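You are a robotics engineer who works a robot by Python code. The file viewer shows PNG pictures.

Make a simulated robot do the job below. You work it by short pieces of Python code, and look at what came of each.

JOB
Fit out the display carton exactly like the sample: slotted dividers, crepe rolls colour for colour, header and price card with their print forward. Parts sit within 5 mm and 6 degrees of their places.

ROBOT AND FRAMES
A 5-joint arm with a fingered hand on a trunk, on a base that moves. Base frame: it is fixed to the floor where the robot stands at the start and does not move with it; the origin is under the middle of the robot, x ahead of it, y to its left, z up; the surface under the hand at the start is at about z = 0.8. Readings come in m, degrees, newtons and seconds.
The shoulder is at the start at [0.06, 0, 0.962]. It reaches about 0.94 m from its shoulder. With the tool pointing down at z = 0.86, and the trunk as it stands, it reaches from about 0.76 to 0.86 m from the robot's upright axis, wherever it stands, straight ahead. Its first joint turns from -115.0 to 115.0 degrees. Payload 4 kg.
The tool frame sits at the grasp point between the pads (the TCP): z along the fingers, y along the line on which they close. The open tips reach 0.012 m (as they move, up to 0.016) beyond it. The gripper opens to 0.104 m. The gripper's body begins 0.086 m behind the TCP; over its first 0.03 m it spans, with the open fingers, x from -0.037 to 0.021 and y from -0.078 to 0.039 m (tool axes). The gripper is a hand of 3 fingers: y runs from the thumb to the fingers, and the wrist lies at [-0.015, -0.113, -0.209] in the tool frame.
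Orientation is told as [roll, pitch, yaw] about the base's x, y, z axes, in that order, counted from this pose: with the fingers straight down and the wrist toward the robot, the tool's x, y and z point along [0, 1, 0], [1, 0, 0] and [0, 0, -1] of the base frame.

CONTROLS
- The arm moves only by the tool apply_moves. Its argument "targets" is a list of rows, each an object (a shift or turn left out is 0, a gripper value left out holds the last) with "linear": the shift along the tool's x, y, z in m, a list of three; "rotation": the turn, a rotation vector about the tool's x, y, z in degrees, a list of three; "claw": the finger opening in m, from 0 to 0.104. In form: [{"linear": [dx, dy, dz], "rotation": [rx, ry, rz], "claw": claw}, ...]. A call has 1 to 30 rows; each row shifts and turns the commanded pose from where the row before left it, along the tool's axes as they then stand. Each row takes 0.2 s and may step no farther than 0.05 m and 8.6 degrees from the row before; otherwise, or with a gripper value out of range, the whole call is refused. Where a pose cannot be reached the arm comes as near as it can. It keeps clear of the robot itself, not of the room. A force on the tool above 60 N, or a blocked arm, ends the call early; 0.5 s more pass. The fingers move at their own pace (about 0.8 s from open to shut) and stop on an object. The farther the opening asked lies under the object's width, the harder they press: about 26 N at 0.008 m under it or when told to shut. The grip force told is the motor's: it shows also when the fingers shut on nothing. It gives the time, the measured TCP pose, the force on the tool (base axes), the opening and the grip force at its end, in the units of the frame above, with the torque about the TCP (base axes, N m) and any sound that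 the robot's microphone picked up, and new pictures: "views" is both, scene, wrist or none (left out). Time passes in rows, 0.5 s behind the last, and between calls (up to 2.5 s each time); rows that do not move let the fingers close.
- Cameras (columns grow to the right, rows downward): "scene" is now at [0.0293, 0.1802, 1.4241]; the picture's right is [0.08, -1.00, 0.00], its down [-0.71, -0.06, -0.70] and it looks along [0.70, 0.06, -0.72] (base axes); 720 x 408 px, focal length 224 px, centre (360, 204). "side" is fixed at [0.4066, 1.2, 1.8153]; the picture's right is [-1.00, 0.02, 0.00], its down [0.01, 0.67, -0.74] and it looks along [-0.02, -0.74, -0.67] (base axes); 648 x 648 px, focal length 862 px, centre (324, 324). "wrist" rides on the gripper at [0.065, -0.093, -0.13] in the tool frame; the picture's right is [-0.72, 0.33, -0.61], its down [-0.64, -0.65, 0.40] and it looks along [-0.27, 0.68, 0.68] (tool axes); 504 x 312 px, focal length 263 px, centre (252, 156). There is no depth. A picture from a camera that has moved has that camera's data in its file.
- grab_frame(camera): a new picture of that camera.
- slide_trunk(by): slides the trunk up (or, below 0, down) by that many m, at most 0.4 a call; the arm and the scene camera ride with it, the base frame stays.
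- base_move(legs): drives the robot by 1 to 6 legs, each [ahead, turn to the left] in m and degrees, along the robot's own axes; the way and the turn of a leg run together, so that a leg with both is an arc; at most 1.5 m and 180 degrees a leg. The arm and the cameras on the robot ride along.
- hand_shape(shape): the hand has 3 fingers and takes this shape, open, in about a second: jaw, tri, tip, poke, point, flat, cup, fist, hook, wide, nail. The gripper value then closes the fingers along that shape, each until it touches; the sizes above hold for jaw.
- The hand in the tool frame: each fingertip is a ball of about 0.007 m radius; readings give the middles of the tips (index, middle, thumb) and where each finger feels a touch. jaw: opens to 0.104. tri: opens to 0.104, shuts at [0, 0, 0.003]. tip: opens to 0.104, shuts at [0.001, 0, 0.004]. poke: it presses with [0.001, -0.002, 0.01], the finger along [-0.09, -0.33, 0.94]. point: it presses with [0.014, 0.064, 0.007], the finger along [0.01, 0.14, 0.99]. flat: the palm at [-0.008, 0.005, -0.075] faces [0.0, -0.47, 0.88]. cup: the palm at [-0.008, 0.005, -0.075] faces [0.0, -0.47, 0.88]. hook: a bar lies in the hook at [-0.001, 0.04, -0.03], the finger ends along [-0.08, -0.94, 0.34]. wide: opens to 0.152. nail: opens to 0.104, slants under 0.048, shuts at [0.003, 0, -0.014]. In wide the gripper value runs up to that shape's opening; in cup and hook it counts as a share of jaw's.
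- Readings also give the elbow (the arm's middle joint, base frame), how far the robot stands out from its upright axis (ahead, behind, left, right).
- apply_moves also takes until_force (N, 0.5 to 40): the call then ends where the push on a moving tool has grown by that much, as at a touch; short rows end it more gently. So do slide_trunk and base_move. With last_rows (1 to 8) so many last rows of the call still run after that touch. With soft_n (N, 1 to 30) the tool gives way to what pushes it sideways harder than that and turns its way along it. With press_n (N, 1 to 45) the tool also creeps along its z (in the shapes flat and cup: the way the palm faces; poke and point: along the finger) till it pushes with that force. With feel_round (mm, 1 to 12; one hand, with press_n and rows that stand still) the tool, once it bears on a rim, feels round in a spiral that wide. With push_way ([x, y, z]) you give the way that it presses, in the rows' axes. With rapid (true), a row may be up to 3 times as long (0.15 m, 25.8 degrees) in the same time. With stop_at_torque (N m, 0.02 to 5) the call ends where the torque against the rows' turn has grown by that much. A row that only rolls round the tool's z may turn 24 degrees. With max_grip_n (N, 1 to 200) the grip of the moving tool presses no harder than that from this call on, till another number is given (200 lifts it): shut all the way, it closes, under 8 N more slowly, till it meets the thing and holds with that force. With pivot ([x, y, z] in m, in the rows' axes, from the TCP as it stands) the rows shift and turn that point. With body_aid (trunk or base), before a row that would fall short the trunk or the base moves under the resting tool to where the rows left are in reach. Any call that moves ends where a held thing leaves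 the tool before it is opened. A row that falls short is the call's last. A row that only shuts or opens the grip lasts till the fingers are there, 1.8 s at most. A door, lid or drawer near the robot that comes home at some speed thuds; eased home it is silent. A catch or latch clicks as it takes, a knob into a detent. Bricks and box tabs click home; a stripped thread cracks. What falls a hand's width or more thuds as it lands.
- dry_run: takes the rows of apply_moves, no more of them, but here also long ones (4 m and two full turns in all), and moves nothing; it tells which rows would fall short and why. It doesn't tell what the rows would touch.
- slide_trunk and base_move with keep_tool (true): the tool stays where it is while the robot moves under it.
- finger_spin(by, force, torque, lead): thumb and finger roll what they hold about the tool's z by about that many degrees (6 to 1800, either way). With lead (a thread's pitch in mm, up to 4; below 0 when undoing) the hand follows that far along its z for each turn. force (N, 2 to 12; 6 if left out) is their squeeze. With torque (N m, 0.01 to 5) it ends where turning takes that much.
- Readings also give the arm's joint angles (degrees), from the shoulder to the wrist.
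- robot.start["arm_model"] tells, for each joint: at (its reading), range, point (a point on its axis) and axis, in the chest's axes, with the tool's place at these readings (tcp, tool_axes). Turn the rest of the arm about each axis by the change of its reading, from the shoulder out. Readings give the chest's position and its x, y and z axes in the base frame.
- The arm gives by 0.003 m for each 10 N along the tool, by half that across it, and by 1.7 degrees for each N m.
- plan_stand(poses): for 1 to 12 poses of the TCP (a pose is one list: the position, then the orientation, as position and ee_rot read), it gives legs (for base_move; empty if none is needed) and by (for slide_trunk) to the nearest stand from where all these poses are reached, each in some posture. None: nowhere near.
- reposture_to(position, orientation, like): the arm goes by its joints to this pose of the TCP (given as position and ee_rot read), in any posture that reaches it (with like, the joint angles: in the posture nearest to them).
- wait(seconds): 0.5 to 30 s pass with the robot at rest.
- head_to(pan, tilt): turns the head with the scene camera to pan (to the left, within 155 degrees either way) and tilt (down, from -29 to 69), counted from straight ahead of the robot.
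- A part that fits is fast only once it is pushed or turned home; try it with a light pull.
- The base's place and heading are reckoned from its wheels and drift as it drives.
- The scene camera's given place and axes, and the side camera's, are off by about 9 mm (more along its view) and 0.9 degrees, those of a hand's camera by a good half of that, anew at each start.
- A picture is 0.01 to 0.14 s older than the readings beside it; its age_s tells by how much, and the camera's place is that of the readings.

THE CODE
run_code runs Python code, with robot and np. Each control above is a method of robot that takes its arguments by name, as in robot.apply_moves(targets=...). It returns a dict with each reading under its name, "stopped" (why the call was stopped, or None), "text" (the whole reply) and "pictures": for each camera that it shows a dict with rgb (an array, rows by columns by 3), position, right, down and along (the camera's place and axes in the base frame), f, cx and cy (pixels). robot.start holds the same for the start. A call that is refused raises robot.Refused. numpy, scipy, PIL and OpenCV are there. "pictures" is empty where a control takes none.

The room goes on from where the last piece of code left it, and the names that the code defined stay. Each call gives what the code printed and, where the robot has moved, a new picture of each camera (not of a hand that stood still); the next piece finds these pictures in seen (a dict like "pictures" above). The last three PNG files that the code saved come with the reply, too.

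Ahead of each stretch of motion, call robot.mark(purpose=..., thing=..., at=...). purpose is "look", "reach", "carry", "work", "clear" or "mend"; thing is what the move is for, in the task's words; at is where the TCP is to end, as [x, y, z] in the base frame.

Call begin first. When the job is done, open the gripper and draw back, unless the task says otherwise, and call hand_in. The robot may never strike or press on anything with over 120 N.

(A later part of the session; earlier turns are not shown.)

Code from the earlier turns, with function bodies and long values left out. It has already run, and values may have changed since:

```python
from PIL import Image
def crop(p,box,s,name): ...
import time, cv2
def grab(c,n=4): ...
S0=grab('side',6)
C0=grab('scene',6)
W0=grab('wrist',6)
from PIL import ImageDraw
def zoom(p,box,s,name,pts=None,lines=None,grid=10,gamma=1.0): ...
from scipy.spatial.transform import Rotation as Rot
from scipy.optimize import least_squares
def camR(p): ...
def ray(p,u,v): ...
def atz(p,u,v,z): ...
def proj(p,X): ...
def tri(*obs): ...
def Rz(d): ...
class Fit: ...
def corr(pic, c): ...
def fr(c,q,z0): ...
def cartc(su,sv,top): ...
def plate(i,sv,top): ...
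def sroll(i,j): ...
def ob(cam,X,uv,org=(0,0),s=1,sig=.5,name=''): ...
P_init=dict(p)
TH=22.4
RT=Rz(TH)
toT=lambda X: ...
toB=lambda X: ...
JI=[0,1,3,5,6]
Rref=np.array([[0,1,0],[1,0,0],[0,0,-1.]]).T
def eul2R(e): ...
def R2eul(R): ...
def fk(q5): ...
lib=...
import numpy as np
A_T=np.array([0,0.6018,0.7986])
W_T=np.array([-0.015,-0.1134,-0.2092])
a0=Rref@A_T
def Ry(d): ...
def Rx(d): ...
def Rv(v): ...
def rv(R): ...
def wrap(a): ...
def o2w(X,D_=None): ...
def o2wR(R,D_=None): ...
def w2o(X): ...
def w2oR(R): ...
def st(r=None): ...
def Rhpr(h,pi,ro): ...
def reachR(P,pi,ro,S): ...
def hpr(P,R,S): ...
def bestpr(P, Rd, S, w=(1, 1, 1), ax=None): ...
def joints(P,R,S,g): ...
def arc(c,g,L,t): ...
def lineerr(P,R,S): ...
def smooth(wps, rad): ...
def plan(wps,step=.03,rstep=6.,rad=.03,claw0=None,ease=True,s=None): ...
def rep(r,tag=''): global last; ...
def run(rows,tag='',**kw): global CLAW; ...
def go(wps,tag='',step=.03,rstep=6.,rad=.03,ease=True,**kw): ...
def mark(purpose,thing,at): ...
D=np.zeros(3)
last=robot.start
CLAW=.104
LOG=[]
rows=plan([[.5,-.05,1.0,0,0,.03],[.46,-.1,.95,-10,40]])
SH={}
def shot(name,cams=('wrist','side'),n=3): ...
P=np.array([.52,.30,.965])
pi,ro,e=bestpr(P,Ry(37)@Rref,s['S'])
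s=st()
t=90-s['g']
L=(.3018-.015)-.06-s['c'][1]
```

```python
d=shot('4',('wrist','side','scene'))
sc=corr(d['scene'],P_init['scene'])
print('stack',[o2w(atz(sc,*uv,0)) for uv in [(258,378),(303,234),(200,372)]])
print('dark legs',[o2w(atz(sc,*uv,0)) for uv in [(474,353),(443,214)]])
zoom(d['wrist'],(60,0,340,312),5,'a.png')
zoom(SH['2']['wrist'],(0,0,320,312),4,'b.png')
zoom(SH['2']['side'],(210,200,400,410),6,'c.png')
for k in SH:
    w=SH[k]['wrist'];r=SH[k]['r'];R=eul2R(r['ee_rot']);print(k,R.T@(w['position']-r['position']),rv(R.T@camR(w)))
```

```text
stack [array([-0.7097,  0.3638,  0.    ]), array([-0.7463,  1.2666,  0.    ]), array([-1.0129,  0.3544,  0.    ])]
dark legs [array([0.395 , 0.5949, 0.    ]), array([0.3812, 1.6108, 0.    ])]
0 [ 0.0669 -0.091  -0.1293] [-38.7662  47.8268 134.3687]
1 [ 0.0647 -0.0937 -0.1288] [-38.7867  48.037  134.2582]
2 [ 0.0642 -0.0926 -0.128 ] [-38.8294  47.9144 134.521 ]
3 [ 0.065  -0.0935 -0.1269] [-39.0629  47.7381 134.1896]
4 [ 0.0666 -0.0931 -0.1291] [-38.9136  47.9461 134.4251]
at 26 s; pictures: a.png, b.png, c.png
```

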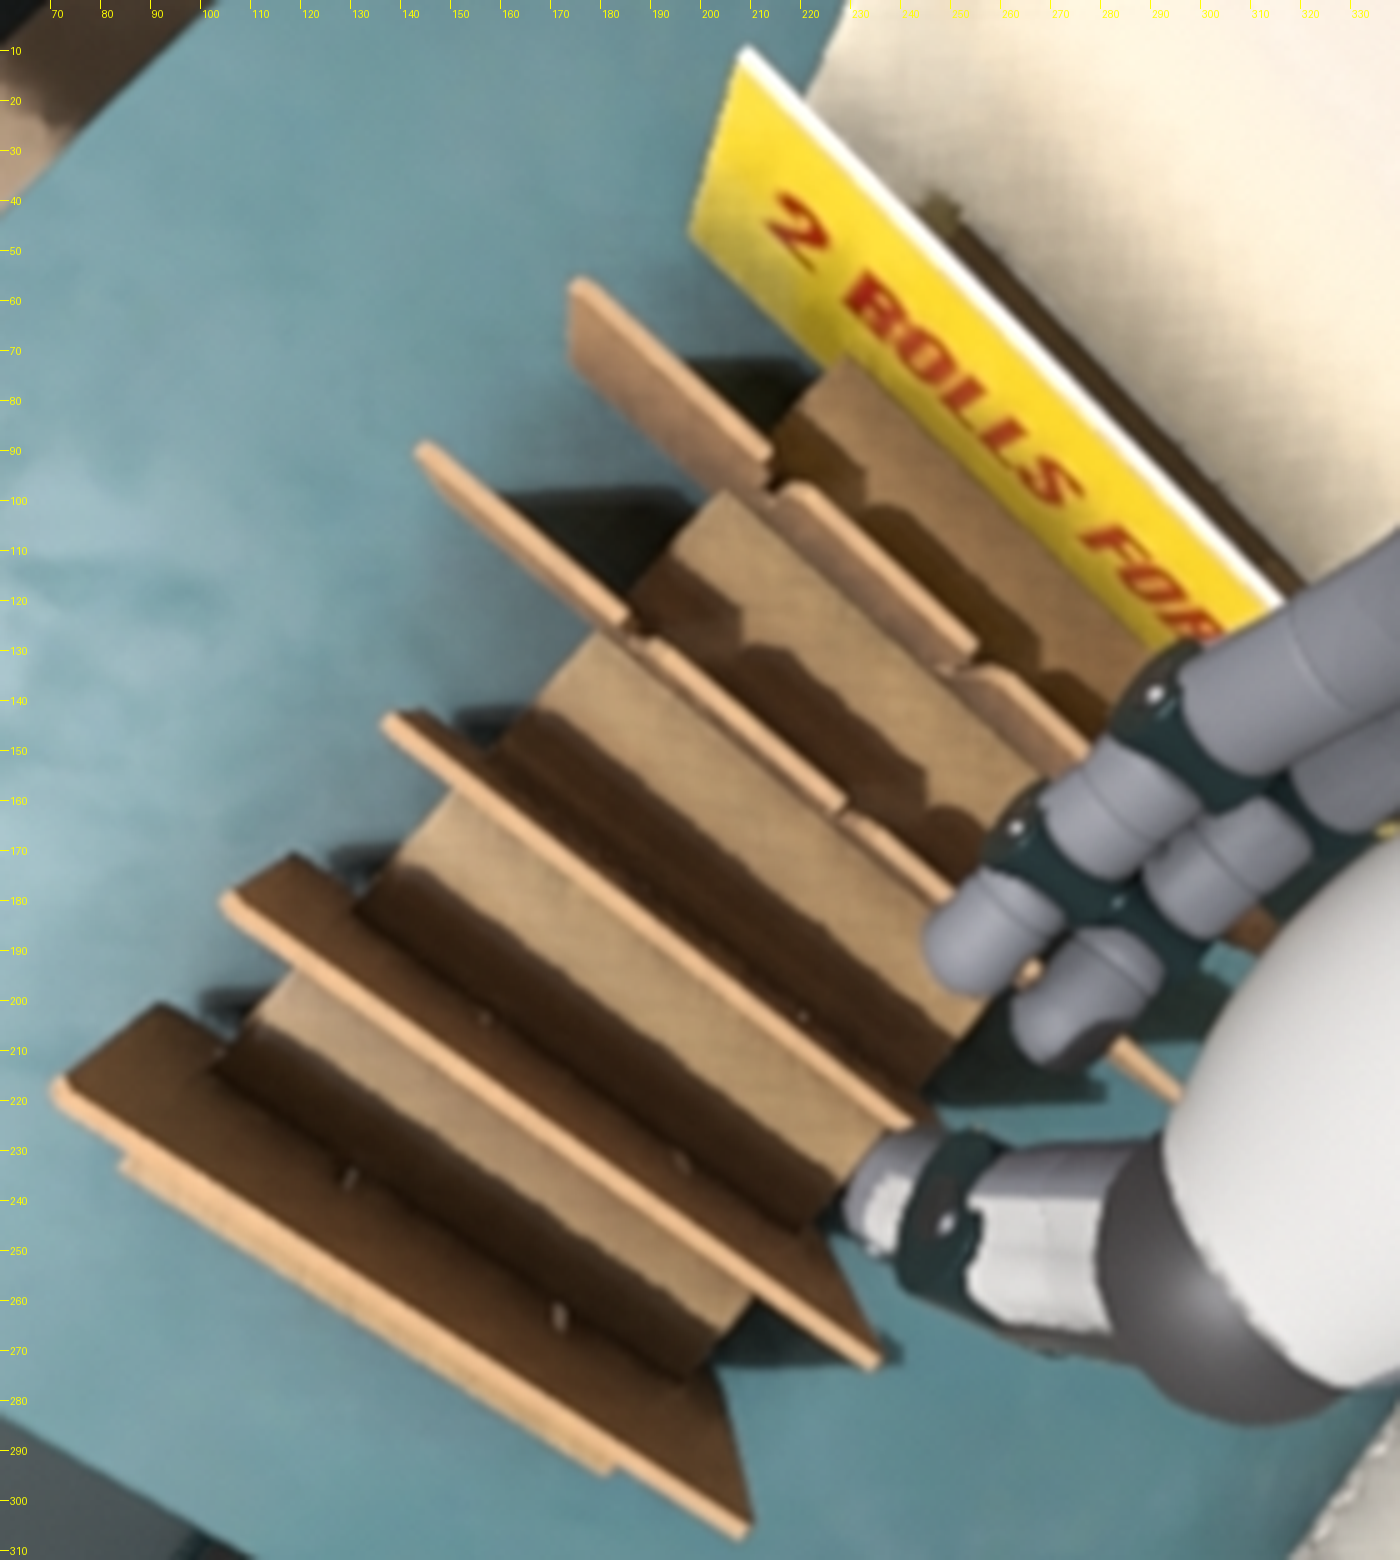

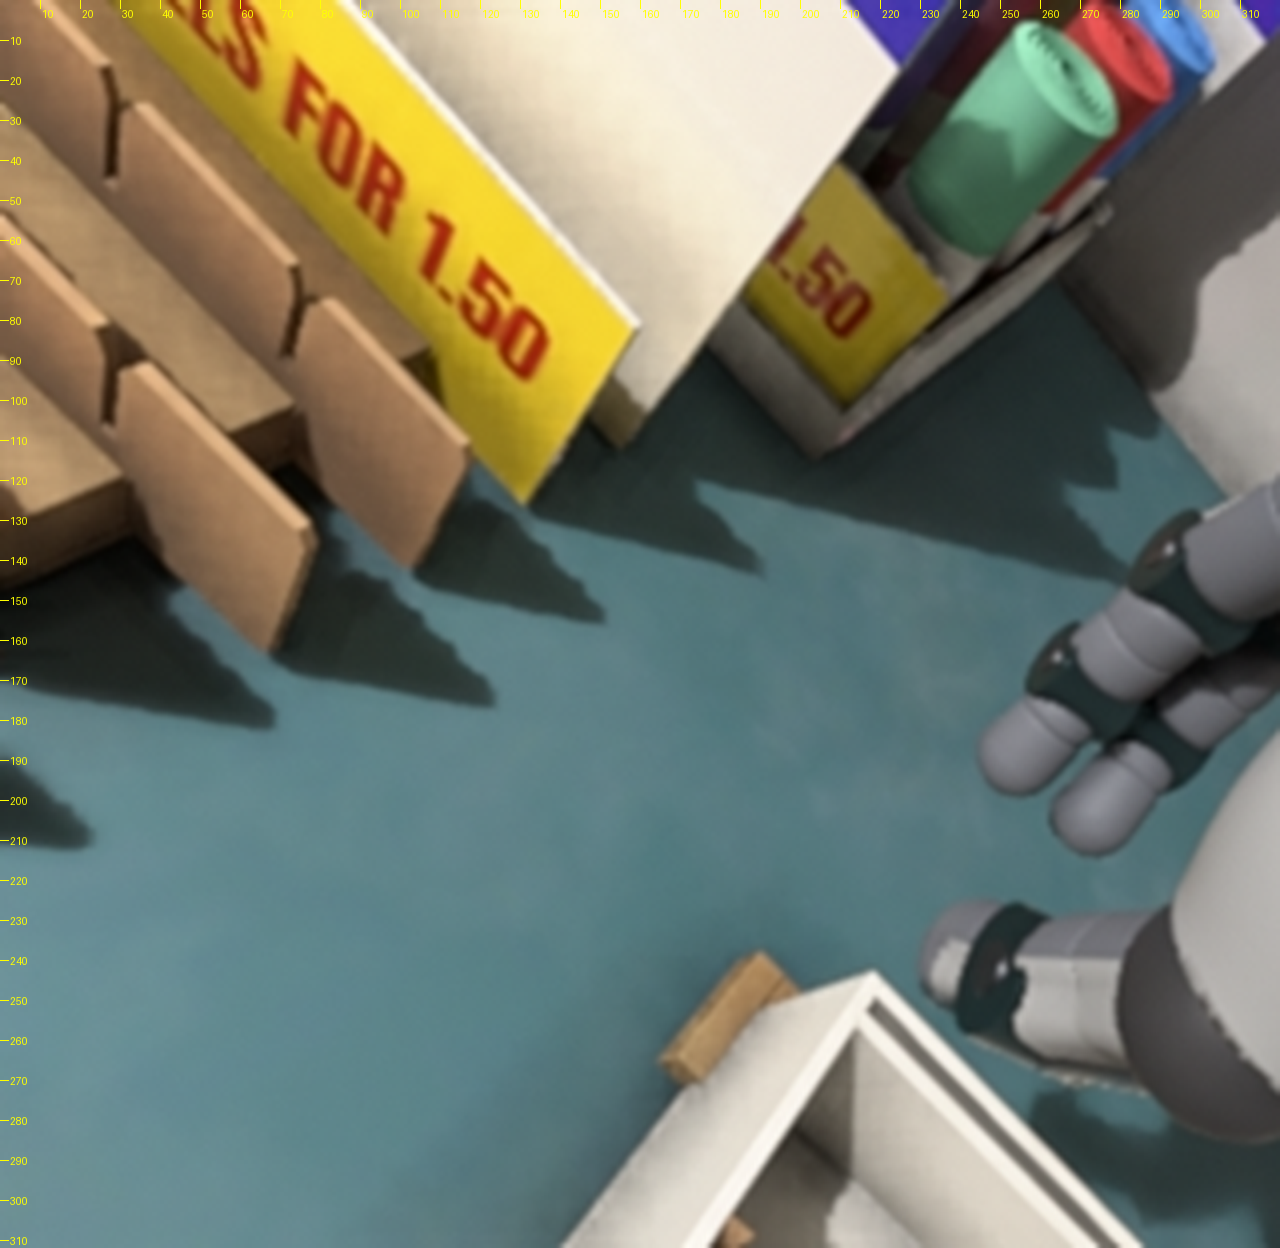

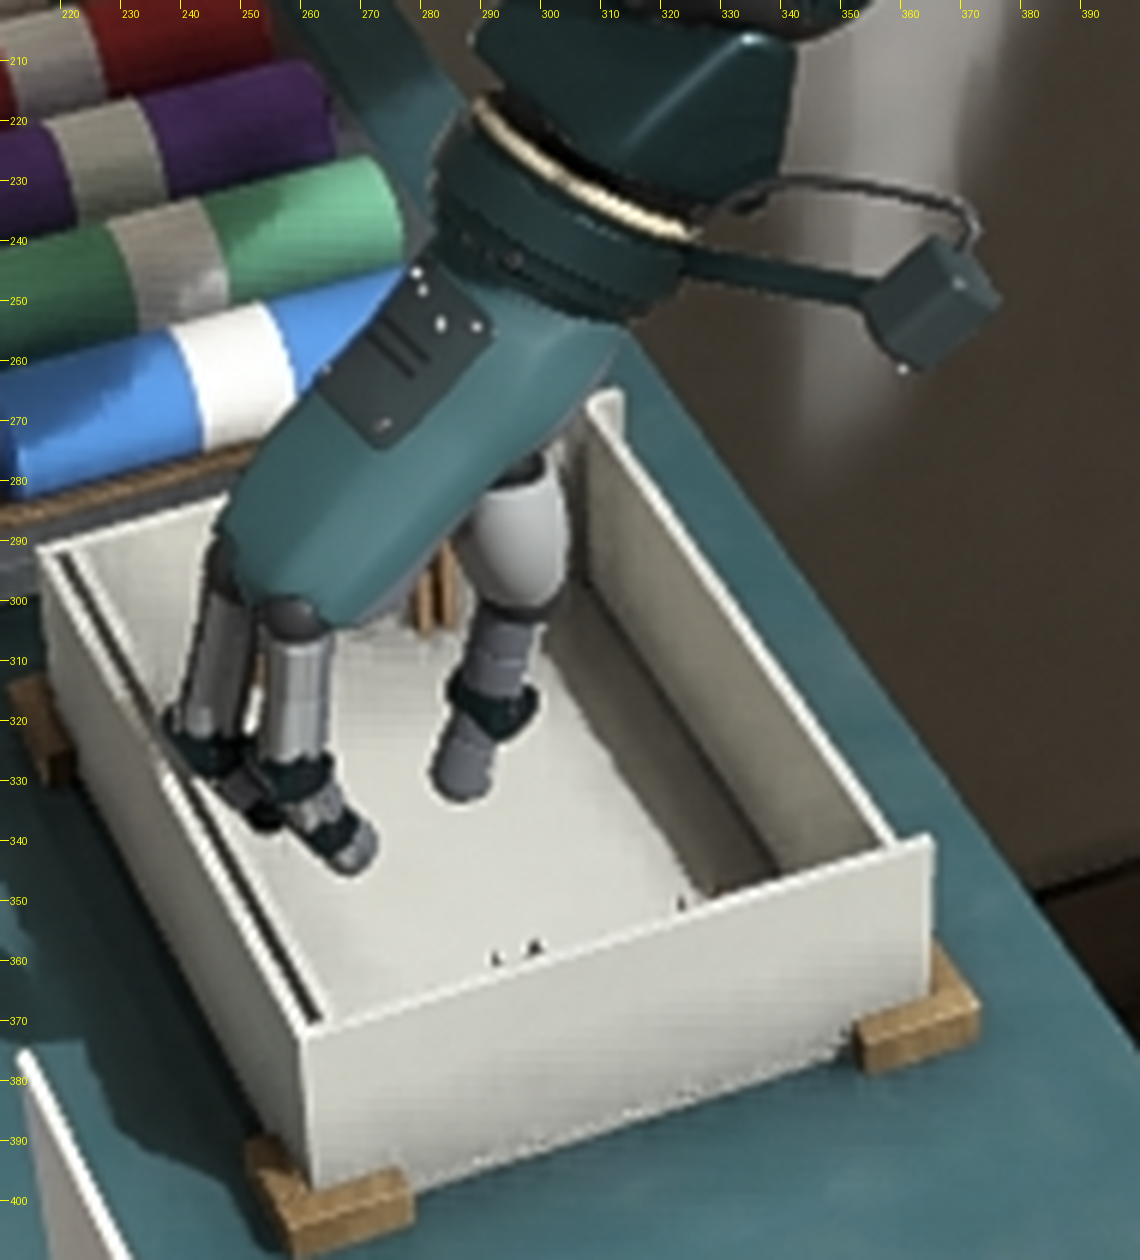

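```python
lib=r'''
from scipy.ndimage import map_coordinates, gaussian_filter, gaussian_filter1d
def prism(g,poly,ax,lo,hi,R,t,use=True,rnd=False):
    # convex polygon in the two other axes, extruded along ax
    poly=np.asarray(poly,float); n=len(poly); o=[k for k in range(3) if k!=ax]; V=np.zeros((2*n,3))
    V[:n,o]=poly; V[n:,o]=poly; V[:n,ax]=lo; V[n:,ax]=hi
    return dict(g=g,V=V@R.T+t,n=n,use=use,rnd=rnd,R=R)
def box(g,a,b,R,t,use=True): return prism(g,[(a[0],a[1]),(b[0],a[1]),(b[0],b[1]),(a[0],b[1])],2,a[2],b[2],R,t,use)
def planes(o):
    V,n=o['V'],o['n']; c=V.mean(0); e=V[n]-V[0]; N=np.vstack([np.cross(np.roll(V[:n],-1,0)-V[:n],e),-e,e]); Q=np.vstack([V[:n],V[0],V[n]])
    N/=np.linalg.norm(N,axis=1)[:,None]; N*=np.sign(((Q-c)*N).sum(1))[:,None]; return N,(N*Q).sum(1)
IDS={}
def cast(objs,cam,uv):
    R=camR(cam); o0=np.array(cam['position']); d=np.c_[(uv[:,0]-cam['cx'])/cam['f'],(uv[:,1]-cam['cy'])/cam['f'],np.ones(len(uv))]@R.T
    T=np.full(len(uv),1e3); I=np.full(len(uv),-1)
    for o in objs:
        z=(o['V']-o0)@R[:,2]
        if z.max()<0: continue
        if z.min()>0.01:
            q=proj(cam,o['V']); m=np.where(np.all((uv>=q.min(0))&(uv<=q.max(0)),1))[0]
        else: m=np.arange(len(uv))
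        if not len(m): continue
        N,h=planes(o); den=d[m]@N.T; den[np.abs(den)<1e-12]=1e-12; t=(h-N@o0)/den
        tin=np.where(den<0,t,-1e9); k=tin.argmax(1); a=tin.max(1); b=np.where(den>0,t,1e9).min(1); hit=(a<b)&(a>0)&(a<T[m])
        ids=np.array([IDS.setdefault((o['g'],'r' if o['rnd'] and j<o['n'] else tuple(np.round(nn@o['R']*1.3).astype(int))),len(IDS)) for j,nn in enumerate(N)])
        T[m[hit]]=a[hit]; I[m[hit]]=ids[k[hit]]
    return T,I
def samples(objs,cam,mask,sp=5,which=None):
    V=np.vstack([o['V'] for o in objs]); E=[];off=0; R=camR(cam); zz=(V-cam['position'])@R[:,2]; q=proj(cam,V)
    for o in objs:
        n=o['n']
        if o['use'] and (which is None or o['g'].startswith(which)):
            for i in range(n):
                for a,b in ((i,(i+1)%n),(n+i,n+(i+1)%n),(i,n+i)):
                    a+=off;b+=off
                    if min(zz[a],zz[b])<.02: continue
                    L=np.linalg.norm(q[a]-q[b])
                    if L<(1.5 if o['rnd'] else 3): continue
                    k=int(min(60,max(1,L//sp)))
                    for f in (np.arange(k)+.5)/k: E.append((a,b,f))
        off+=2*n
    if not E: return np.zeros((0,3)),np.zeros((0,2)),np.zeros((0,2))
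    E=np.array(E); a,b=E[:,0].astype(int),E[:,1].astype(int); X=V[a]+(V[b]-V[a])*E[:,2:]; x=proj(cam,X); t=q[b]-q[a]; t/=np.linalg.norm(t,axis=1)[:,None]; nn=np.c_[-t[:,1],t[:,0]]
    H,W=mask.shape; ok=(x[:,0]>4)&(x[:,0]<W-4)&(x[:,1]>4)&(x[:,1]<H-4); ok[ok]=~mask[x[ok,1].astype(int),x[ok,0].astype(int)]
    E,X,x,nn=E[ok],X[ok],x[ok],nn[ok]; z=(X-cam['position'])@R[:,2]
    T1,I1=cast(objs,cam,x+.03*nn); T2,I2=cast(objs,cam,x-.03*nn)
    ok=(I1!=I2)&(np.minimum(T1,T2)>z-.0012)
    return E[ok],x[ok],nn[ok]
def measure(objs,cam,mask,M=3,sp=5,K=3.5,sig=.75,which=None):
    E,x,nn=samples(objs,cam,mask,sp,which)
    if not len(E): return E,x,nn,np.zeros(0),np.zeros(0)
    s=np.arange(-K-M-2,K+M+2.01,.25); _,I=cast(objs,cam,(x[:,None]+s[None,:,None]*nn[:,None]).reshape(-1,2)); I=I.reshape(len(x),-1)
    im=cam['rgb'].astype(float); tt=np.c_[nn[:,1],-nn[:,0]]; Y=0
    for w in (-1.2,0,1.2):
        q=x[:,None]+s[None,:,None]*nn[:,None]+w*tt[:,None]-.5
        Y=Y+np.stack([map_coordinates(im[...,c],[q[...,1],q[...,0]],order=1,mode='nearest') for c in range(3)],-1)/3
    c0=len(s)//2; k=int(K*4); m=int(M*4); win=np.arange(c0-k,c0+k+1); sh=np.arange(-m,m+1); pri={}
    Bs=[]
    for i in range(len(x)):
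        u=np.unique(I[i,win]); Bs.append((u,gaussian_filter1d((I[i][:,None]==u[None]).astype(float),sig*4,axis=0,mode='nearest')[win]))
    for it in range(2):
        dl=np.zeros(len(x)); wt=np.zeros(len(x)); col={}
        for i,(u,B) in enumerate(Bs):
            B=B/B.sum(1)[:,None]; Yi=Y[i][win[None]+sh[:,None]]; mu=Yi.mean(1,keepdims=True)
            lam=np.array([.5 if j in pri else .05 for j in u]); C0=np.stack([np.broadcast_to(pri[j],(len(sh),3)) if j in pri else mu[:,0] for j in u],1)
            C=np.linalg.solve(B.T@B+np.diag(lam),B.T@Yi+lam[:,None]*C0); res=((B@C-Yi)**2).sum((1,2)); var=((Yi-mu)**2).sum((1,2))
            cost=(res+(lam[:,None]*(C-C0)**2).sum((1,2))+1500)/(var+1500); j=cost.argmin()
            if j==0 or j==len(sh)-1 or cost[j]>.6: continue
            cv=cost[j-1]+cost[j+1]-2*cost[j]; dl[i]=(sh[j]+(cost[j-1]-cost[j+1])/(2*cv+1e-12))/4
            wt[i]=min(1,np.sqrt(.06/cost[j]))
            for a,jj in enumerate(u):
                if B[:,a].sum()>4: col.setdefault(jj,[]).append(C[j,a])
        pri={j:np.median(v,0) for j,v in col.items() if len(v)>2}
    ok=wt>0; return E[ok],(x+dl[:,None]*nn)[ok],nn[ok],wt[ok],dl[ok]
def overlay(objs,cam,mask,bx,s,name,which=None,meas=None,gamma=1.0):
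    E,x,nn=samples(objs,cam,mask&False,2,which); zoom(cam,bx,s,name,gamma=gamma,grid=10 if s>3 else 20); im=Image.open(name); d=ImageDraw.Draw(im)
    for q in (x-bx[:2])*s: d.ellipse([q[0]-.8,q[1]-.8,q[0]+.8,q[1]+.8],fill=(255,0,0))
    if meas is not None:
        for q in (meas-bx[:2])*s: d.ellipse([q[0]-1,q[1]-1,q[0]+1,q[1]+1],fill=(0,255,255))
    im.save(name)
def plateobjs(name,p,R,t):
    # frame: x normal, y along, z up, origin at the middle of the lower edge
    if name[0]=='P': return [box(name,[-p['tc']/2,-p['Lp']/2,0],[p['tc']/2,p['Lp']/2,p['hp']],R,t)]
    if name[0]=='H': return [box(name,[-p['tc']/2,-p['Lh']/2,0],[p['tc']/2,p['Lh']/2,p['hh']],R,t)]
    h=p['hd'];e=p['td']/2;w=p['sw']/2;ch,cw=p['ch'],p['cw']
    L,sl=(p['Ll'],np.array([-1,0,1])*p['pitch']) if name[0]=='L' else (p['Ls'],np.array([-.5,.5])*p['pitch'])
    fz=(lambda z:z) if name[0]=='L' else (lambda z:h-z); out=[]
    out.append(prism(name,[(-L/2,fz(0)),(L/2,fz(0)),(L/2,fz(h/2)),(-L/2,fz(h/2))],0,-e,e,R,t))
    ed=np.r_[-L/2,sl,L/2]
    for i in range(len(ed)-1):
        f,l=i==0,i==len(ed)-2; a=ed[i]+(0 if f else w); b=ed[i+1]-(0 if l else w)
        P=[(a,h/2-1e-4),(b,h/2-1e-4)]+([(b,h)] if l else [(b,h-ch),(b-cw,h)])+([(a,h)] if f else [(a+cw,h),(a,h-ch)])
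        out.append(prism(name,[(y,fz(z)) for y,z in P],0,-e,e,R,t))
    return out
def cartframe(p): return Rz(p['cart'][2]),np.array([p['cart'][0],p['cart'][1],p['z0']])
def cartdims(p):
    Du,Wv,H=p['cd']; w=p['tw']; ub=Du/2-2*w-p['gs']; uf=-Du/2+2*w+p['gp']; return uf,ub,(uf+ub)/2
def cartobjs(p):
    R,t=cartframe(p); Du,Wv,H=p['cd']; w=p['tw']; a,b=Du/2,Wv/2; uf,ub,uc=cartdims(p); o=[]
    for s in (1,-1): o.append(box('Cs%d'%s,[-a,s*(b-w),0],[a,s*b,H],R,t))
    bi=b-w+1e-4
    o+=[box('Cb',[a-w,-bi,0],[a,bi,H],R,t),box('Cbi',[ub,-bi,0],[ub+w,bi,H],R,t),box('Cfi',[uf-w,-bi,0],[uf,bi,H],R,t),box('Cl',[-a,-bi,0],[-a+w,bi,p['hl']],R,t),box('Cf',[-a+1e-4,-bi,0],[a-1e-4,bi,w],R,t,False)]
    gg,gt,gd,gh,gc=p['guide']
    for s in (1,-1):
        for k in (1,-1):
            for m in (1,-1):
                c=uc+k*p['pitch']/2
                o.append(prism('Cg%d%d%d'%(s,k,m),[(c+m*gg/2,w),(c+m*(gg/2+gt),w),(c+m*(gg/2+gt),gh),(c+m*gg/2,gh-gc)],1,s*(b-w-gd),s*(b-w),R,t))
            o.append(box('K',[k*(a-.02),s*(b+.0005),0],[k*(a+.01),s*(b+.01),.012],R,t,False)); o.append(box('K',[k*(a+.0005),s*(b-.02),0],[k*(a+.01),s*(b+.01),.012],R,t,False))
    return o
NAMES=['S1','S2','S3','L1','L2','P','H']
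def rackpose(n,p):
    i=NAMES.index(n); R=Rz(p['rack'][2]); q=p['r'+n]
    return R@Rz(q[2])@Ry(q[3]),np.array([p['rack'][0],p['rack'][1],p['z0']])+R@[(i-3)*p['rp']+q[0],q[1],p['zb']]
def rackobjs(p):
    R=Rz(p['rack'][2]); t=np.array([p['rack'][0],p['rack'][1],p['z0']]); w,h,g,e=p['rb']; o=[]
    for i in range(-4,4):
        a=i*p['rp']+g/2; b=(i+1)*p['rp']-g/2
        if i==-4: a=b-e
        if i==3: b=a+e
        o.append(box('B%d'%i,[a,-w/2,0],[b,w/2,h],R,t))
    return o
def homepose(n,p):
    R,t=cartframe(p); uf,ub,uc=cartdims(p); w=p['tw']; sl=SLOT[n]
    if n[0]=='L': return R,t+R@[uc+sl*p['pitch']/2,0,w]
    if n[0]=='S': return R@Rz(-90),t+R@[uc,sl*p['pitch'],w]
    if n=='H': return R,t+R@[ub+w+p['gs']/2,0,w]
    return R,t+R@[uf-w-p['gp']/2,0,w]
def rollobj(g,c,ax,p):
    ax=np.array(ax)/np.linalg.norm(ax); e=np.cross(ax,[.31,.9,.3]); e/=np.linalg.norm(e); R=np.c_[e,np.cross(ax,e),ax]; a=np.arange(20)*np.pi/10
    return prism(g,np.c_[np.cos(a),np.sin(a)]*p['rr']*1.006,2,-p['hr']/2,p['hr']/2,R,np.array(c),rnd=True)
CAMT=None
def toolodo(d):
    # fuse the position reading with the wrist camera's stated place
    r=d['r']; R1=eul2R(r['ee_rot']); p1=np.array(r['position'])
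    if 'wrist' not in d: return p1,R1
    w=d['wrist']; R2=camR(w)@CAMR.T; R=R1@Rv(rv(R1.T@R2)*WCAM); return p1*(1-WCAM)+WCAM*(w['position']-R@CAMT),R
def toolw(k,p):
    d=SH[k]
    if 'odo' not in d: d['odo']=toolodo(d)
    P,R=d['odo']; D_=p['D%s'%d['stand']] if d['stand'] else np.zeros(3); e=p['e'+k] if 'e'+k in p else np.zeros(6)
    return o2w(P,D_)+e[:3],Rv(e[3:])@o2wR(R,D_)
def camw(k,c,p):
    pic=SH[k][c]
    if c=='wrist':
        P,R=toolw(k,p); q=dict(pic); q['position']=P+R@CAMT; q['right'],q['down'],q['along']=(R@CAMR).T
    else:
        D_=p['D%s'%SH[k]['stand']] if (SH[k]['stand'] and c=='scene') else np.zeros(3)
        q=dict(pic); q['position']=o2w(pic['position'],D_); q['right'],q['down'],q['along']=o2wR(camR(pic),D_).T
    return corr(q,p[c])
def heldpose(k,n,p):
    P,R=toolw(k,p); g=p['g'+SH[k].get('gk',n)]; R0_,t0=GR[n]; return R@R0_@Rv(g[3:]),P+R@(t0+R0_@g[:3])
def scene(k,p,cache=None):
    cache={} if cache is None else cache
    def C(n,f):
        if n not in cache: cache[n]=f()
        return cache[n]
    o=C('T',lambda:[box('T',[.33,-.6,p['z0']-.02],[.9,.5,p['z0']],np.eye(3),0,False)])+C('C',lambda:cartobjs(p))+C('B',lambda:rackobjs(p))
    for n,w in SH[k]['state'].items():
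        if w=='rack': o=o+C(n+w,lambda:plateobjs(n,p,*rackpose(n,p)))
        elif w=='home': o=o+C(n+w,lambda:plateobjs(n,p,*placed(n,p)))
        elif w=='held': o=o+plateobjs(n,p,*heldpose(k,n,p))
    return o+extra(k,p,C)
def extra(k,p,C): return []
def placed(n,p):
    R,t=homepose(n,p); g=p['h'+n] if 'h'+n in p else np.zeros(6); return R@Rv(g[3:]),t+R@g[:3]
def getmask(k,c,p):
    cam=camw(k,c,p); m=np.zeros(cam['rgb'].shape[:2],np.uint8); r=SH[k]['r']; P,R=toolw(k,p); tp=np.array(r['fingertips'])
    def cap(A,B,ra,rb=None):
        for f in np.linspace(0,1,25):
            X=A+(B-A)*f; z=(X-cam['position'])@camR(cam)[:,2]; rr=ra+((rb or ra)-ra)*f
            if z>.03: cv2.circle(m,tuple(int(v) for v in np.clip(proj(cam,X),-3000,3000)),int(rr*cam['f']/z*1.05+3),1,-1)
    T=lambda x:P+R@np.array(x)
    for t_,x in zip(tp[:2],(.012,-.015)):
        kn=[x,t_[1]*.7+.03,-.032]; cap(T(t_),T(kn),.009,.012); cap(T(kn),T([x,.022,-.082]),.012)
    cap(T(tp[2]),T([.002,tp[2][1]*.6-.03,-.05]),.010,.015); cap(T([.002,tp[2][1]*.6-.03,-.05]),T([0,-.035,-.09]),.015,.018)
    if c=='wrist': cv2.fillPoly(m,[np.array([(340,100),(358,80),(400,80),(504,95),(504,312),(445,312),(425,250),(320,292),(285,280),(274,250),(290,215),(320,172),(345,150)],np.int32)],1)
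    else:
        D_=p['D%s'%SH[k]['stand']] if SH[k]['stand'] else np.zeros(3); el=o2w(r['elbow'],D_); W=T(W_T)
        cap(T([-.002,.012,-.085]),T([-.005,-.05,-.135]),.028,.04); cap(T([-.005,-.05,-.135]),W,.05); cap(W,el,.05,.06); cap(el,o2w(np.array(r['chest position'])+.06*np.array(r['chest axes'][0]),D_),.06)
        cap(T([0,-.06,-.15]),T([.07,-.105,-.142]),.015,.025)
    return m>0
def bundle(views,free,iters=(4,2.5,2),which=None,extra_res=None,sp=5,show=True,prior=None):
    pr=dict(PR); pr.update(prior or {})
    for M in iters:
        ms=[]
        for k,c in views:
            wh=which.get((k,c),which.get(None)) if isinstance(which,dict) else which
            ms.append((k,c,measure(scene(k,PP),camw(k,c,PP),getmask(k,c,PP),M=M,sp=sp,sig=.8 if c=='wrist' else .6,K=3.5 if c=='wrist' else 2.75,which=wh)))
        sizes=[np.size(PP[n]) for n in free]; x0=np.concatenate([np.atleast_1d(PP[n]) for n in free]).astype(float)
        def un(x):
            p=dict(PP);i=0
            for n,z in zip(free,sizes): p[n]=x[i:i+z] if z>1 else x[i]; i+=z
            return p
        def f(x,parts=False):
            p=un(x); cache={}; r=[]; Vs={}
            for k,c,(E,xm,nn,wt,dl) in ms:
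                if not len(E): r.append(np.zeros(0)); continue
                if k not in Vs: Vs[k]=np.vstack([o['V'] for o in scene(k,p,cache)])
                V=Vs[k]; a,b=E[:,0].astype(int),E[:,1].astype(int); e=((proj(camw(k,c,p),V[a]+(V[b]-V[a])*E[:,2:])-xm)*nn).sum(1)
                if parts: r.append(e); continue
                e=e/.5; r.append(np.sign(e)*np.sqrt(np.log1p(e*e))*wt*.7)
            if parts: return r
            if extra_res: r.append(extra_res(p))
            r+=[np.atleast_1d((p[n]-pr[n][0])/pr[n][1]) for n in free if n in pr]
            return np.concatenate(r)
        o=least_squares(f,x0,x_scale='jac',max_nfev=12,diff_step=None); PP.update({n:np.copy(v) if np.ndim(v) else float(v) for n,v in un(o.x).items() if n in free})
    sd=un(np.sqrt(np.diag(np.linalg.pinv(o.jac.T@o.jac,rcond=1e-15)))); bundle.ms=ms
    if show:
        for n in free: print(n,np.round(PP[n],4),'+-',np.round(sd[n],4))
    print([(k,c,len(e),round(float(np.median(np.abs(e))),2) if len(e) else 0) for (k,c,_),e in zip(ms,f(o.x,True))])
def ov(k,c,bx,s,name,which=None,gamma=1.): overlay(scene(k,PP),camw(k,c,PP),getmask(k,c,PP),np.array(bx).tolist(),s,name,which,gamma=gamma)
def addp(n,v,s=None):
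    PP[n]=np.array(v,float) if np.ndim(v) else float(v)
    if s is not None: PR[n]=(np.array(v,float),np.array(s,float))
'''
open('lib2.py','w').write(lib); exec(lib)
PP={};PR={};GR={};SLOT={}
CAMT=np.array([.065,-.093,-.1296]); 
CAMT=np.mean([eul2R(d['r']['ee_rot']).T@(d['wrist']['position']-d['r']['position']) for d in SH.values()],0)*.3+.7*np.array([.065,-.093,-.13])
CAMR=Rot.from_matrix([eul2R(d['r']['ee_rot']).T@camR(d['wrist']) for d in SH.values()]).mean().as_matrix(); WCAM=.5
for k,d in SH.items():
    d['state']={n:'rack' for n in NAMES}; d['stand']={'0':0,'1':0,'2':1,'3':1,'4':2}[k]
    r=d['r']; q=np.array(r['joint angles'])[JI]; P,R,_=fk(q); ca=np.array(r['chest axes']).T; Pf=ca@P+r['chest position']; Rf=ca@R
    print(k,'pos-fk',(r['position']-Pf)*1e3,'cam-fk',(d['wrist']['position']-Rf@CAMT-Pf)*1e3,rv(eul2R(r['ee_rot'])@Rf.T),rv(camR(d['wrist'])@CAMR.T@Rf.T))
for n,sg in (('side',[.006,.006,.009,.6,.6,.6]),('scene',[.006,.006,.009,.6,.6,.6]),('wrist',[.004,.004,.005,.5,.5,.5])): addp(n,np.zeros(6),sg); PP[n]=P_init[n].copy()
addp('z0',.804,.01); addp('cart',[.4675,-.0562,-.2],[.02,.02,2]); addp('cd',[.178,.214,.066],.005); addp('tw',.003,.0003); addp('gs',.004,.001); addp('gp',.008,.003); addp('hl',.022,.005)
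addp('guide',[.004,.003,.006,.06,.008],[.001,.001,.002,.004,.003]); addp('pitch',.0529,.0005)
addp('rack',[.5387,.3018,0],[.02,.02,2]); addp('rp',.04,.0005); addp('rb',[.12,.025,.005,.02],[.02,.005,.001,.005]); addp('zb',.002,.003)
for n in NAMES: addp('r'+n,np.zeros(4),[.0007,.002,.3,1.])
for n,v,sg in (('Ls',.148,.003),('Ll',.202,.003),('Lp',.204,.003),('Lh',.205,.003),('hd',.06,.003),('hp',.089,.003),('hh',.24,.004),('td',.003,.0003),('tc',.003,.0005),('sw',.004,.001),('ch',.008,.003),('cw',.002,.001)): addp(n,v,sg)
addp('D1',[0,0,0],[.001,.001,.3]); addp('D2',[.001,.001,-1.3],[.01,.01,2])
for k in SH: addp('e'+k,np.zeros(6),[.0006]*3+[.1]*3)
t0=time.time()
ov('4','wrist',(0,0,504,312),3,'a.png'); ov('2','wrist',(0,0,504,312),3,'b.png'); ov('0','side',(200,250,460,620),3,'c.png'); print(time.time()-t0)
```

```text
0 pos-fk [ 0.7132 -0.9907 -0.4271] cam-fk [ 1.4159  1.8813 -0.6008] [-0.1013  0.0446 -0.0206] [-0.1035  0.1346  0.0135]
1 pos-fk [0.4448 0.5082 0.0024] cam-fk [-0.1126 -0.1379 -0.8512] [-0.0455 -0.0452 -0.0199] [ 0.0437 -0.0902  0.0907]
2 pos-fk [0.6458 1.0584 0.9744] cam-fk [ 1.3984  0.2801 -0.6423] [-0.0324 -0.0221  0.0913] [ 0.0535  0.0332 -0.037 ]
3 pos-fk [1.6694 1.3198 0.9493] cam-fk [ 0.2252  0.1844 -0.6762] [ 0.1104  0.0277 -0.238 ] [-0.0393  0.0244 -0.0495]
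4 pos-fk [ 0.3274 -0.2444 -1.4511] cam-fk [-0.6952  0.9408 -1.7144] [ 0.0001 -0.0219  0.0373] [-0.0109 -0.0775 -0.0416]
3.5875070095062256
at 26 s; pictures: a.png, b.png, c.png
```

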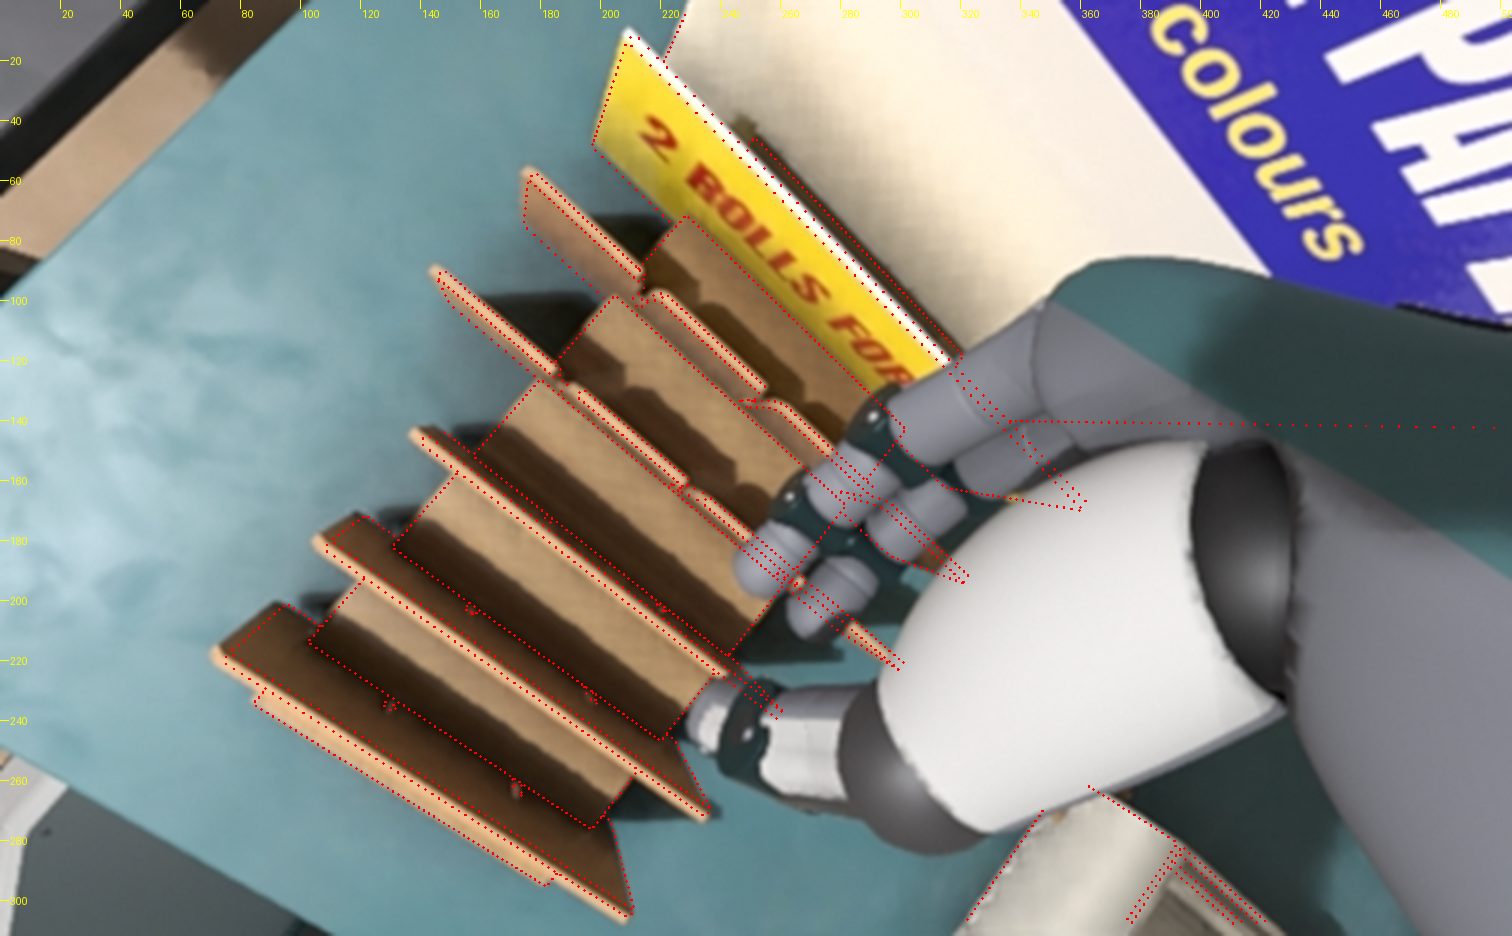

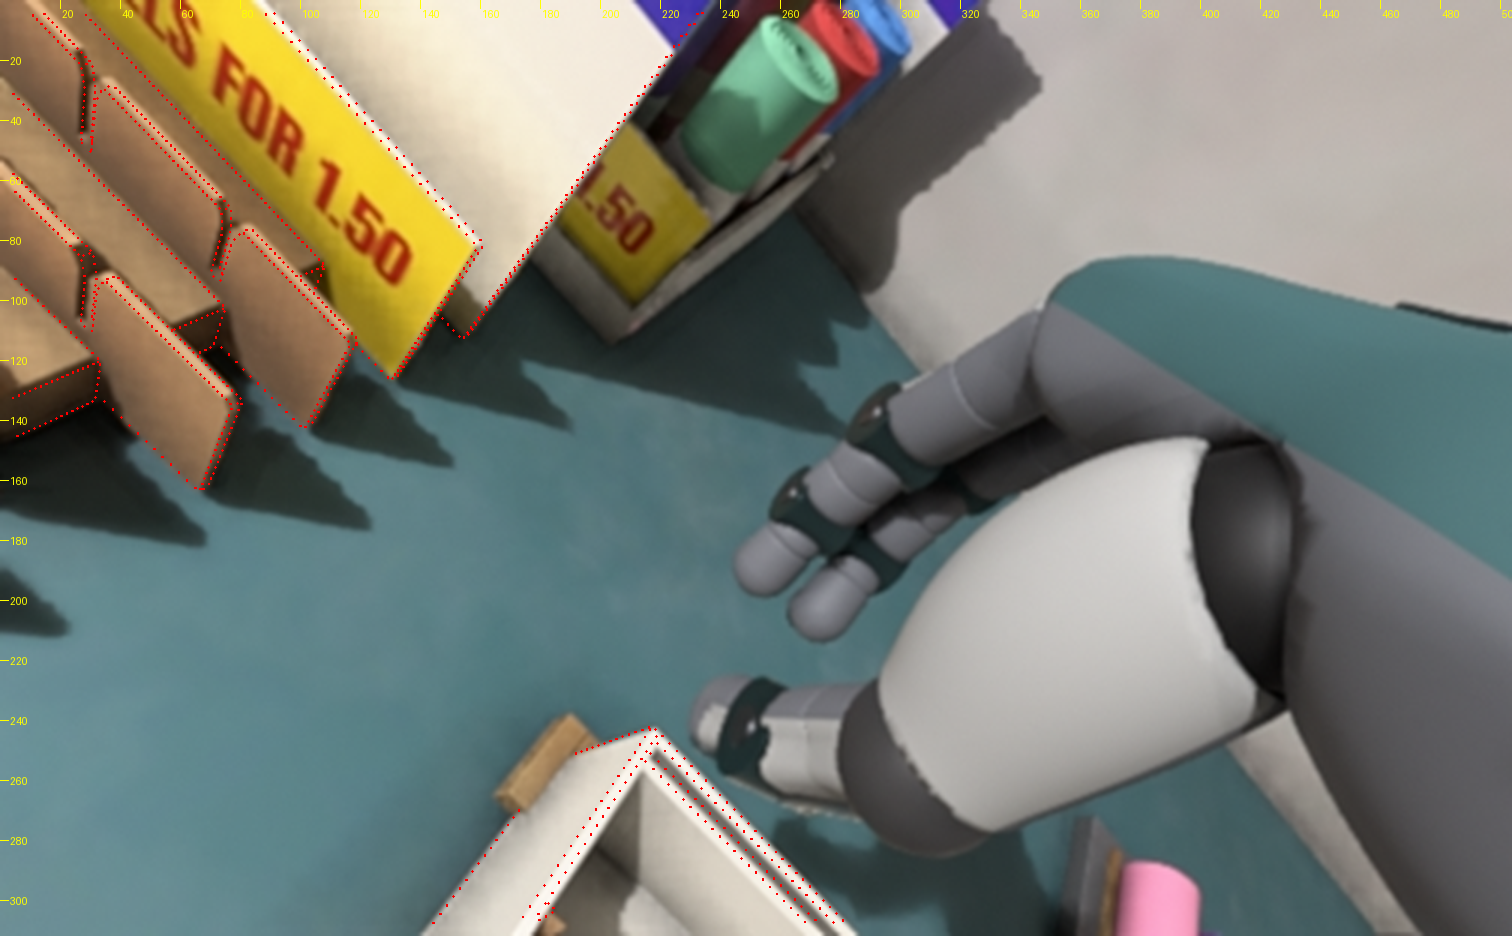

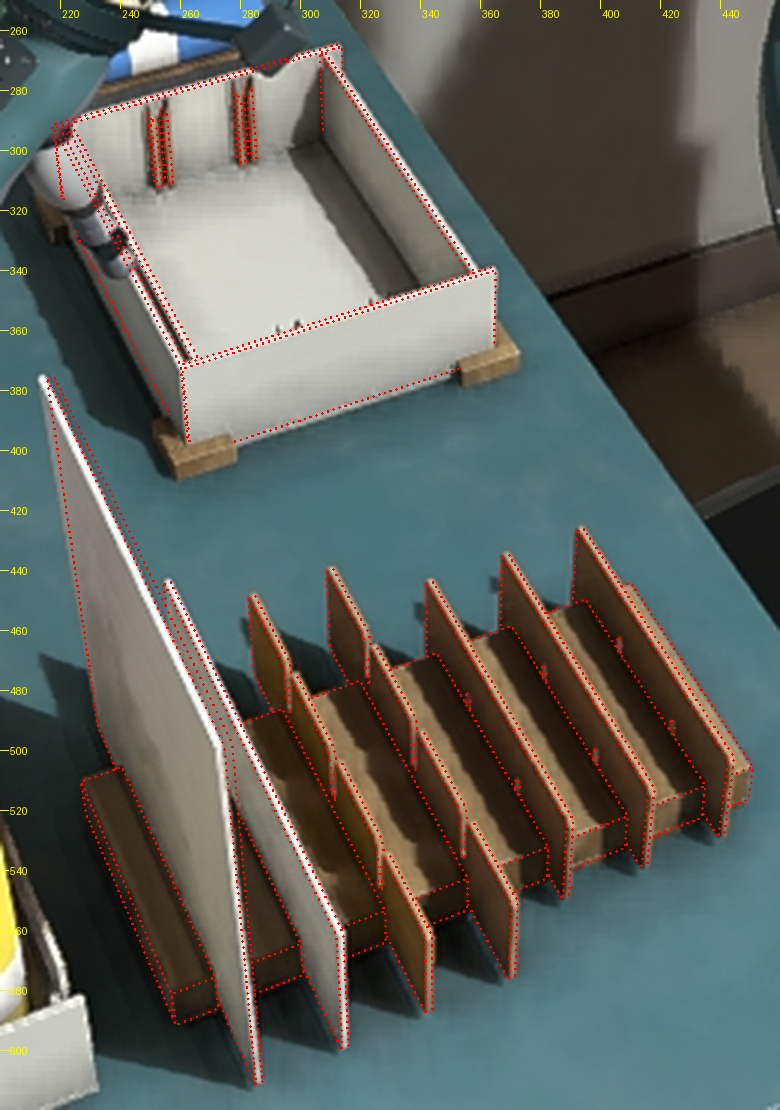

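```python
TIPOBS=[('0','side',0,np.array([340,572])/10+(130,320),.8),('0','side',1,np.array([275,515])/10+(130,320),1.),('0','side',2,np.array([1095,175])/10+(130,320),.8),
('2','side',0,np.array([348,846])/6+(210,200),.7),('2','side',2,np.array([461,772])/6+(210,200),.7),
('0','wrist',0,np.array([813,441])/3,1.5),('0','wrist',1,np.array([860,488])/3,1.5),
('2','wrist',0,np.array([254.3,189.3]),1.),('2','wrist',1,np.array([273,203.8]),1.),('2','wrist',2,np.array([240.5,237]),1.5)]
print([SH[k]['r']['fingertips'] for k in '1234'])
def tipres(p):
    r=[]
    for k,c,i,uv,sg in TIPOBS:
        P,R=toolw(k,p); t=np.array(SH[k]['r']['fingertips'][i]) if k=='0' else np.array([[.0058,.0175,.0042],[-.0108,.0175,.0038],[.0004,-.018,.003]])[i]
        r.append((proj(camw(k,c,p),P+R@t)-uv)/sg)
    return np.concatenate(r)
PP['rH']=np.array([0,0,0,1.])
t0=time.time()
views=[('0','side'),('2','side'),('0','wrist'),('1','wrist'),('2','wrist'),('3','wrist'),('4','wrist')]
bundle(views,['side','wrist','z0','cart','rack','D1','D2','rH','e0','e1','e2','e3','e4'],iters=(4,),extra_res=tipres,sp=8,show=False); print(time.time()-t0)
free=[n for n in PP if n not in('scene',)]
bundle(views,free,iters=(2.5,2),extra_res=tipres,sp=6); print(time.time()-t0); print(tipres(PP))
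```

```text
[[[0.007, 0.0185, 0.0047], [-0.0109, 0.0182, 0.0038], [-0.0008, -0.0198, 0.0034]], [[0.0056, 0.0179, 0.0047], [-0.0108, 0.0175, 0.0034], [0.0007, -0.018, 0.0033]], [[0.0056, 0.0179, 0.0047], [-0.0108, 0.0175, 0.0034], [0.0007, -0.018, 0.0033]], [[0.0056, 0.0179, 0.0047], [-0.0108, 0.0175, 0.0034], [0.0007, -0.018, 0.0033]]]
[('0', 'side', 492, 0.2), ('2', 'side', 506, 0.21), ('0', 'wrist', 156, 0.26), ('1', 'wrist', 293, 0.44), ('2', 'wrist', 296, 0.51), ('3', 'wrist', 338, 1.08), ('4', 'wrist', 350, 0.55)]
10.660262107849121
side [-0.0017  0.0013 -0.0011  0.27   -0.3499  0.5911] +- [0.0029 0.002  0.0032 0.0906 0.1362 0.1286]
wrist [-0.0048 -0.0016  0.0086 -0.0286 -0.0299  0.2454] +- [0.0005 0.0006 0.0007 0.1189 0.105  0.1171]
z0 0.8017 +- 0.001
cart [ 0.4667 -0.057  -0.133 ] +- [0.0009 0.001  0.1625]
cd [0.181  0.2176 0.0699] +- [0.0007 0.001  0.0004]
tw 0.0036 +- 0.0001
gs 0.0015 +- 0.0003
gp 0.005 +- 0.0006
hl 0.022 +- 0.005
guide [0.0039 0.0034 0.004  0.0586 0.0084] +- [0.0006 0.0006 0.0012 0.0032 0.0029]
pitch 0.0532 +- 0.0002
rack [ 0.5374  0.3033 -0.2784] +- [0.0008 0.0008 0.1566]
rp 0.0401 +- 0.0001
rb [0.12   0.0294 0.0043 0.0186] +- [0.0004 0.0006 0.0002 0.0003]
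zb 0.0066 +- 0.0008
rS1 [ 0.0006 -0.     -0.0743  0.6678] +- [0.0003 0.0003 0.1012 0.3056]
rS2 [ 0.0005 -0.     -0.0371  0.4747] +- [0.0003 0.0003 0.0956 0.309 ]
rS3 [ 0.0003  0.0001 -0.0333  0.6802] +- [0.0003 0.0004 0.1194 0.3263]
rL1 [ 0.0007 -0.0003 -0.0377  0.0421] +- [0.0002 0.0002 0.0823 0.1764]
rL2 [ 0.0007 -0.0004  0.0029 -0.0244] +- [0.0002 0.0002 0.0834 0.247 ]
rP [ 0.0003 -0.0003  0.0112  0.1826] +- [0.0002 0.0002 0.0835 0.1842]
rH [ 0.0003 -0.0004  0.026   1.3693] +- [0.0003 0.0002 0.0929 0.1342]
Ls 0.1519 +- 0.0006
Ll 0.2051 +- 0.0006
Lp 0.2049 +- 0.0006
Lh 0.2061 +- 0.0006
hd 0.0606 +- 0.0006
hp 0.0866 +- 0.0006
hh 0.239 +- 0.0009
td 0.0033 +- 0.0001
tc 0.0034 +- 0.0001
sw 0.0043 +- 0.0003
ch 0.0079 +- 0.0013
cw 0.0024 +- 0.0002
D1 [-0.0004 -0.0004 -0.1004] +- [0.0006 0.0008 0.0783]
D2 [-0.0007  0.001  -1.4797] +- [0.0011 0.0015 0.1356]
e0 [-0.0001 -0.0003  0.0001  0.0101  0.0411 -0.012 ] +- [0.0005 0.0005 0.0005 0.0731 0.0826 0.0832]
e1 [0.0003 0.0005 0.0005 0.0294 0.0079 0.0162] +- [0.0005 0.0004 0.0004 0.075  0.0875 0.076 ]
e2 [ 0.0001  0.0004 -0.0006 -0.0216 -0.0035 -0.0292] +- [0.0005 0.0005 0.0004 0.0747 0.0873 0.074 ]
e3 [-0.0002 -0.0005 -0.0008 -0.0176 -0.0448  0.0288] +- [0.0005 0.0005 0.0004 0.0835 0.0789 0.0733]
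e4 [-0.     -0.      0.0008  0.0009  0.0156 -0.0013] +- [0.0006 0.0006 0.0004 0.0829 0.0792 0.0993]
[('0', 'side', 656, 0.14), ('2', 'side', 677, 0.14), ('0', 'wrist', 193, 0.13), ('1', 'wrist', 361, 0.14), ('2', 'wrist', 370, 0.15), ('3', 'wrist', 467, 0.16), ('4', 'wrist', 467, 0.14)]
59.20101475715637
[ 0.7407  0.161   0.9376 -0.0981 -0.3237  1.2981  0.2787  0.2636  0.5088  0.8436  1.5807  0.9061  0.0278 -0.4445  0.1946 -0.8528 -0.4962 -0.7086  1.5641
  1.6278]
at 26 s; pictures: none, as the robot has not moved
```

```python
src=open('lib2.py').read().replace("im=cam['rgb'].astype(float);","im=255*(cam['rgb']/255.)**GAM;"); open('lib2.py','w').write(src); ids=IDS; ct=CAMT; exec(src); CAMT=ct; GAM=1.8
PP['gs']=.0035
bundle(views,free,iters=(2,2),extra_res=tipres,sp=6,show=False)
for n in ('side','wrist','z0','cart','cd','tw','gs','gp','guide','pitch','rb','zb','Ls','Ll','Lp','Lh','hd','hp','hh','td','tc','sw','D2'): print(n,np.round(PP[n],4),end='; ')
ov('2','wrist',(170,230,290,312),10,'a.png'); ov('0','side',(230,255,375,385),8,'b.png')
```

```text
[('0', 'side', 597, 0.12), ('2', 'side', 621, 0.12), ('0', 'wrist', 182, 0.17), ('1', 'wrist', 352, 0.12), ('2', 'wrist', 356, 0.13), ('3', 'wrist', 439, 0.12), ('4', 'wrist', 444, 0.12)]
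side [-0.0025  0.0011  0.0001  0.257  -0.3153  0.5373]; wrist [-0.0042 -0.0016  0.009  -0.072  -0.2092  0.1803]; z0 0.8018; cart [ 0.4666 -0.0573 -0.0957]; cd [0.1805 0.2178 0.0688]; tw 0.004; gs 0.0043; gp 0.0039; guide [0.0033 0.0023 0.0033 0.0602 0.0079]; pitch 0.0532; rb [0.12   0.0289 0.0041 0.0186]; zb 0.0063; Ls 0.1522; Ll 0.205; Lp 0.2047; Lh 0.206; hd 0.0606; hp 0.0865; hh 0.2392; td 0.0036; tc 0.0034; sw 0.0043; D2 [-0.0006  0.0008 -1.4746];
at 26 s; pictures: a.png, b.png
```

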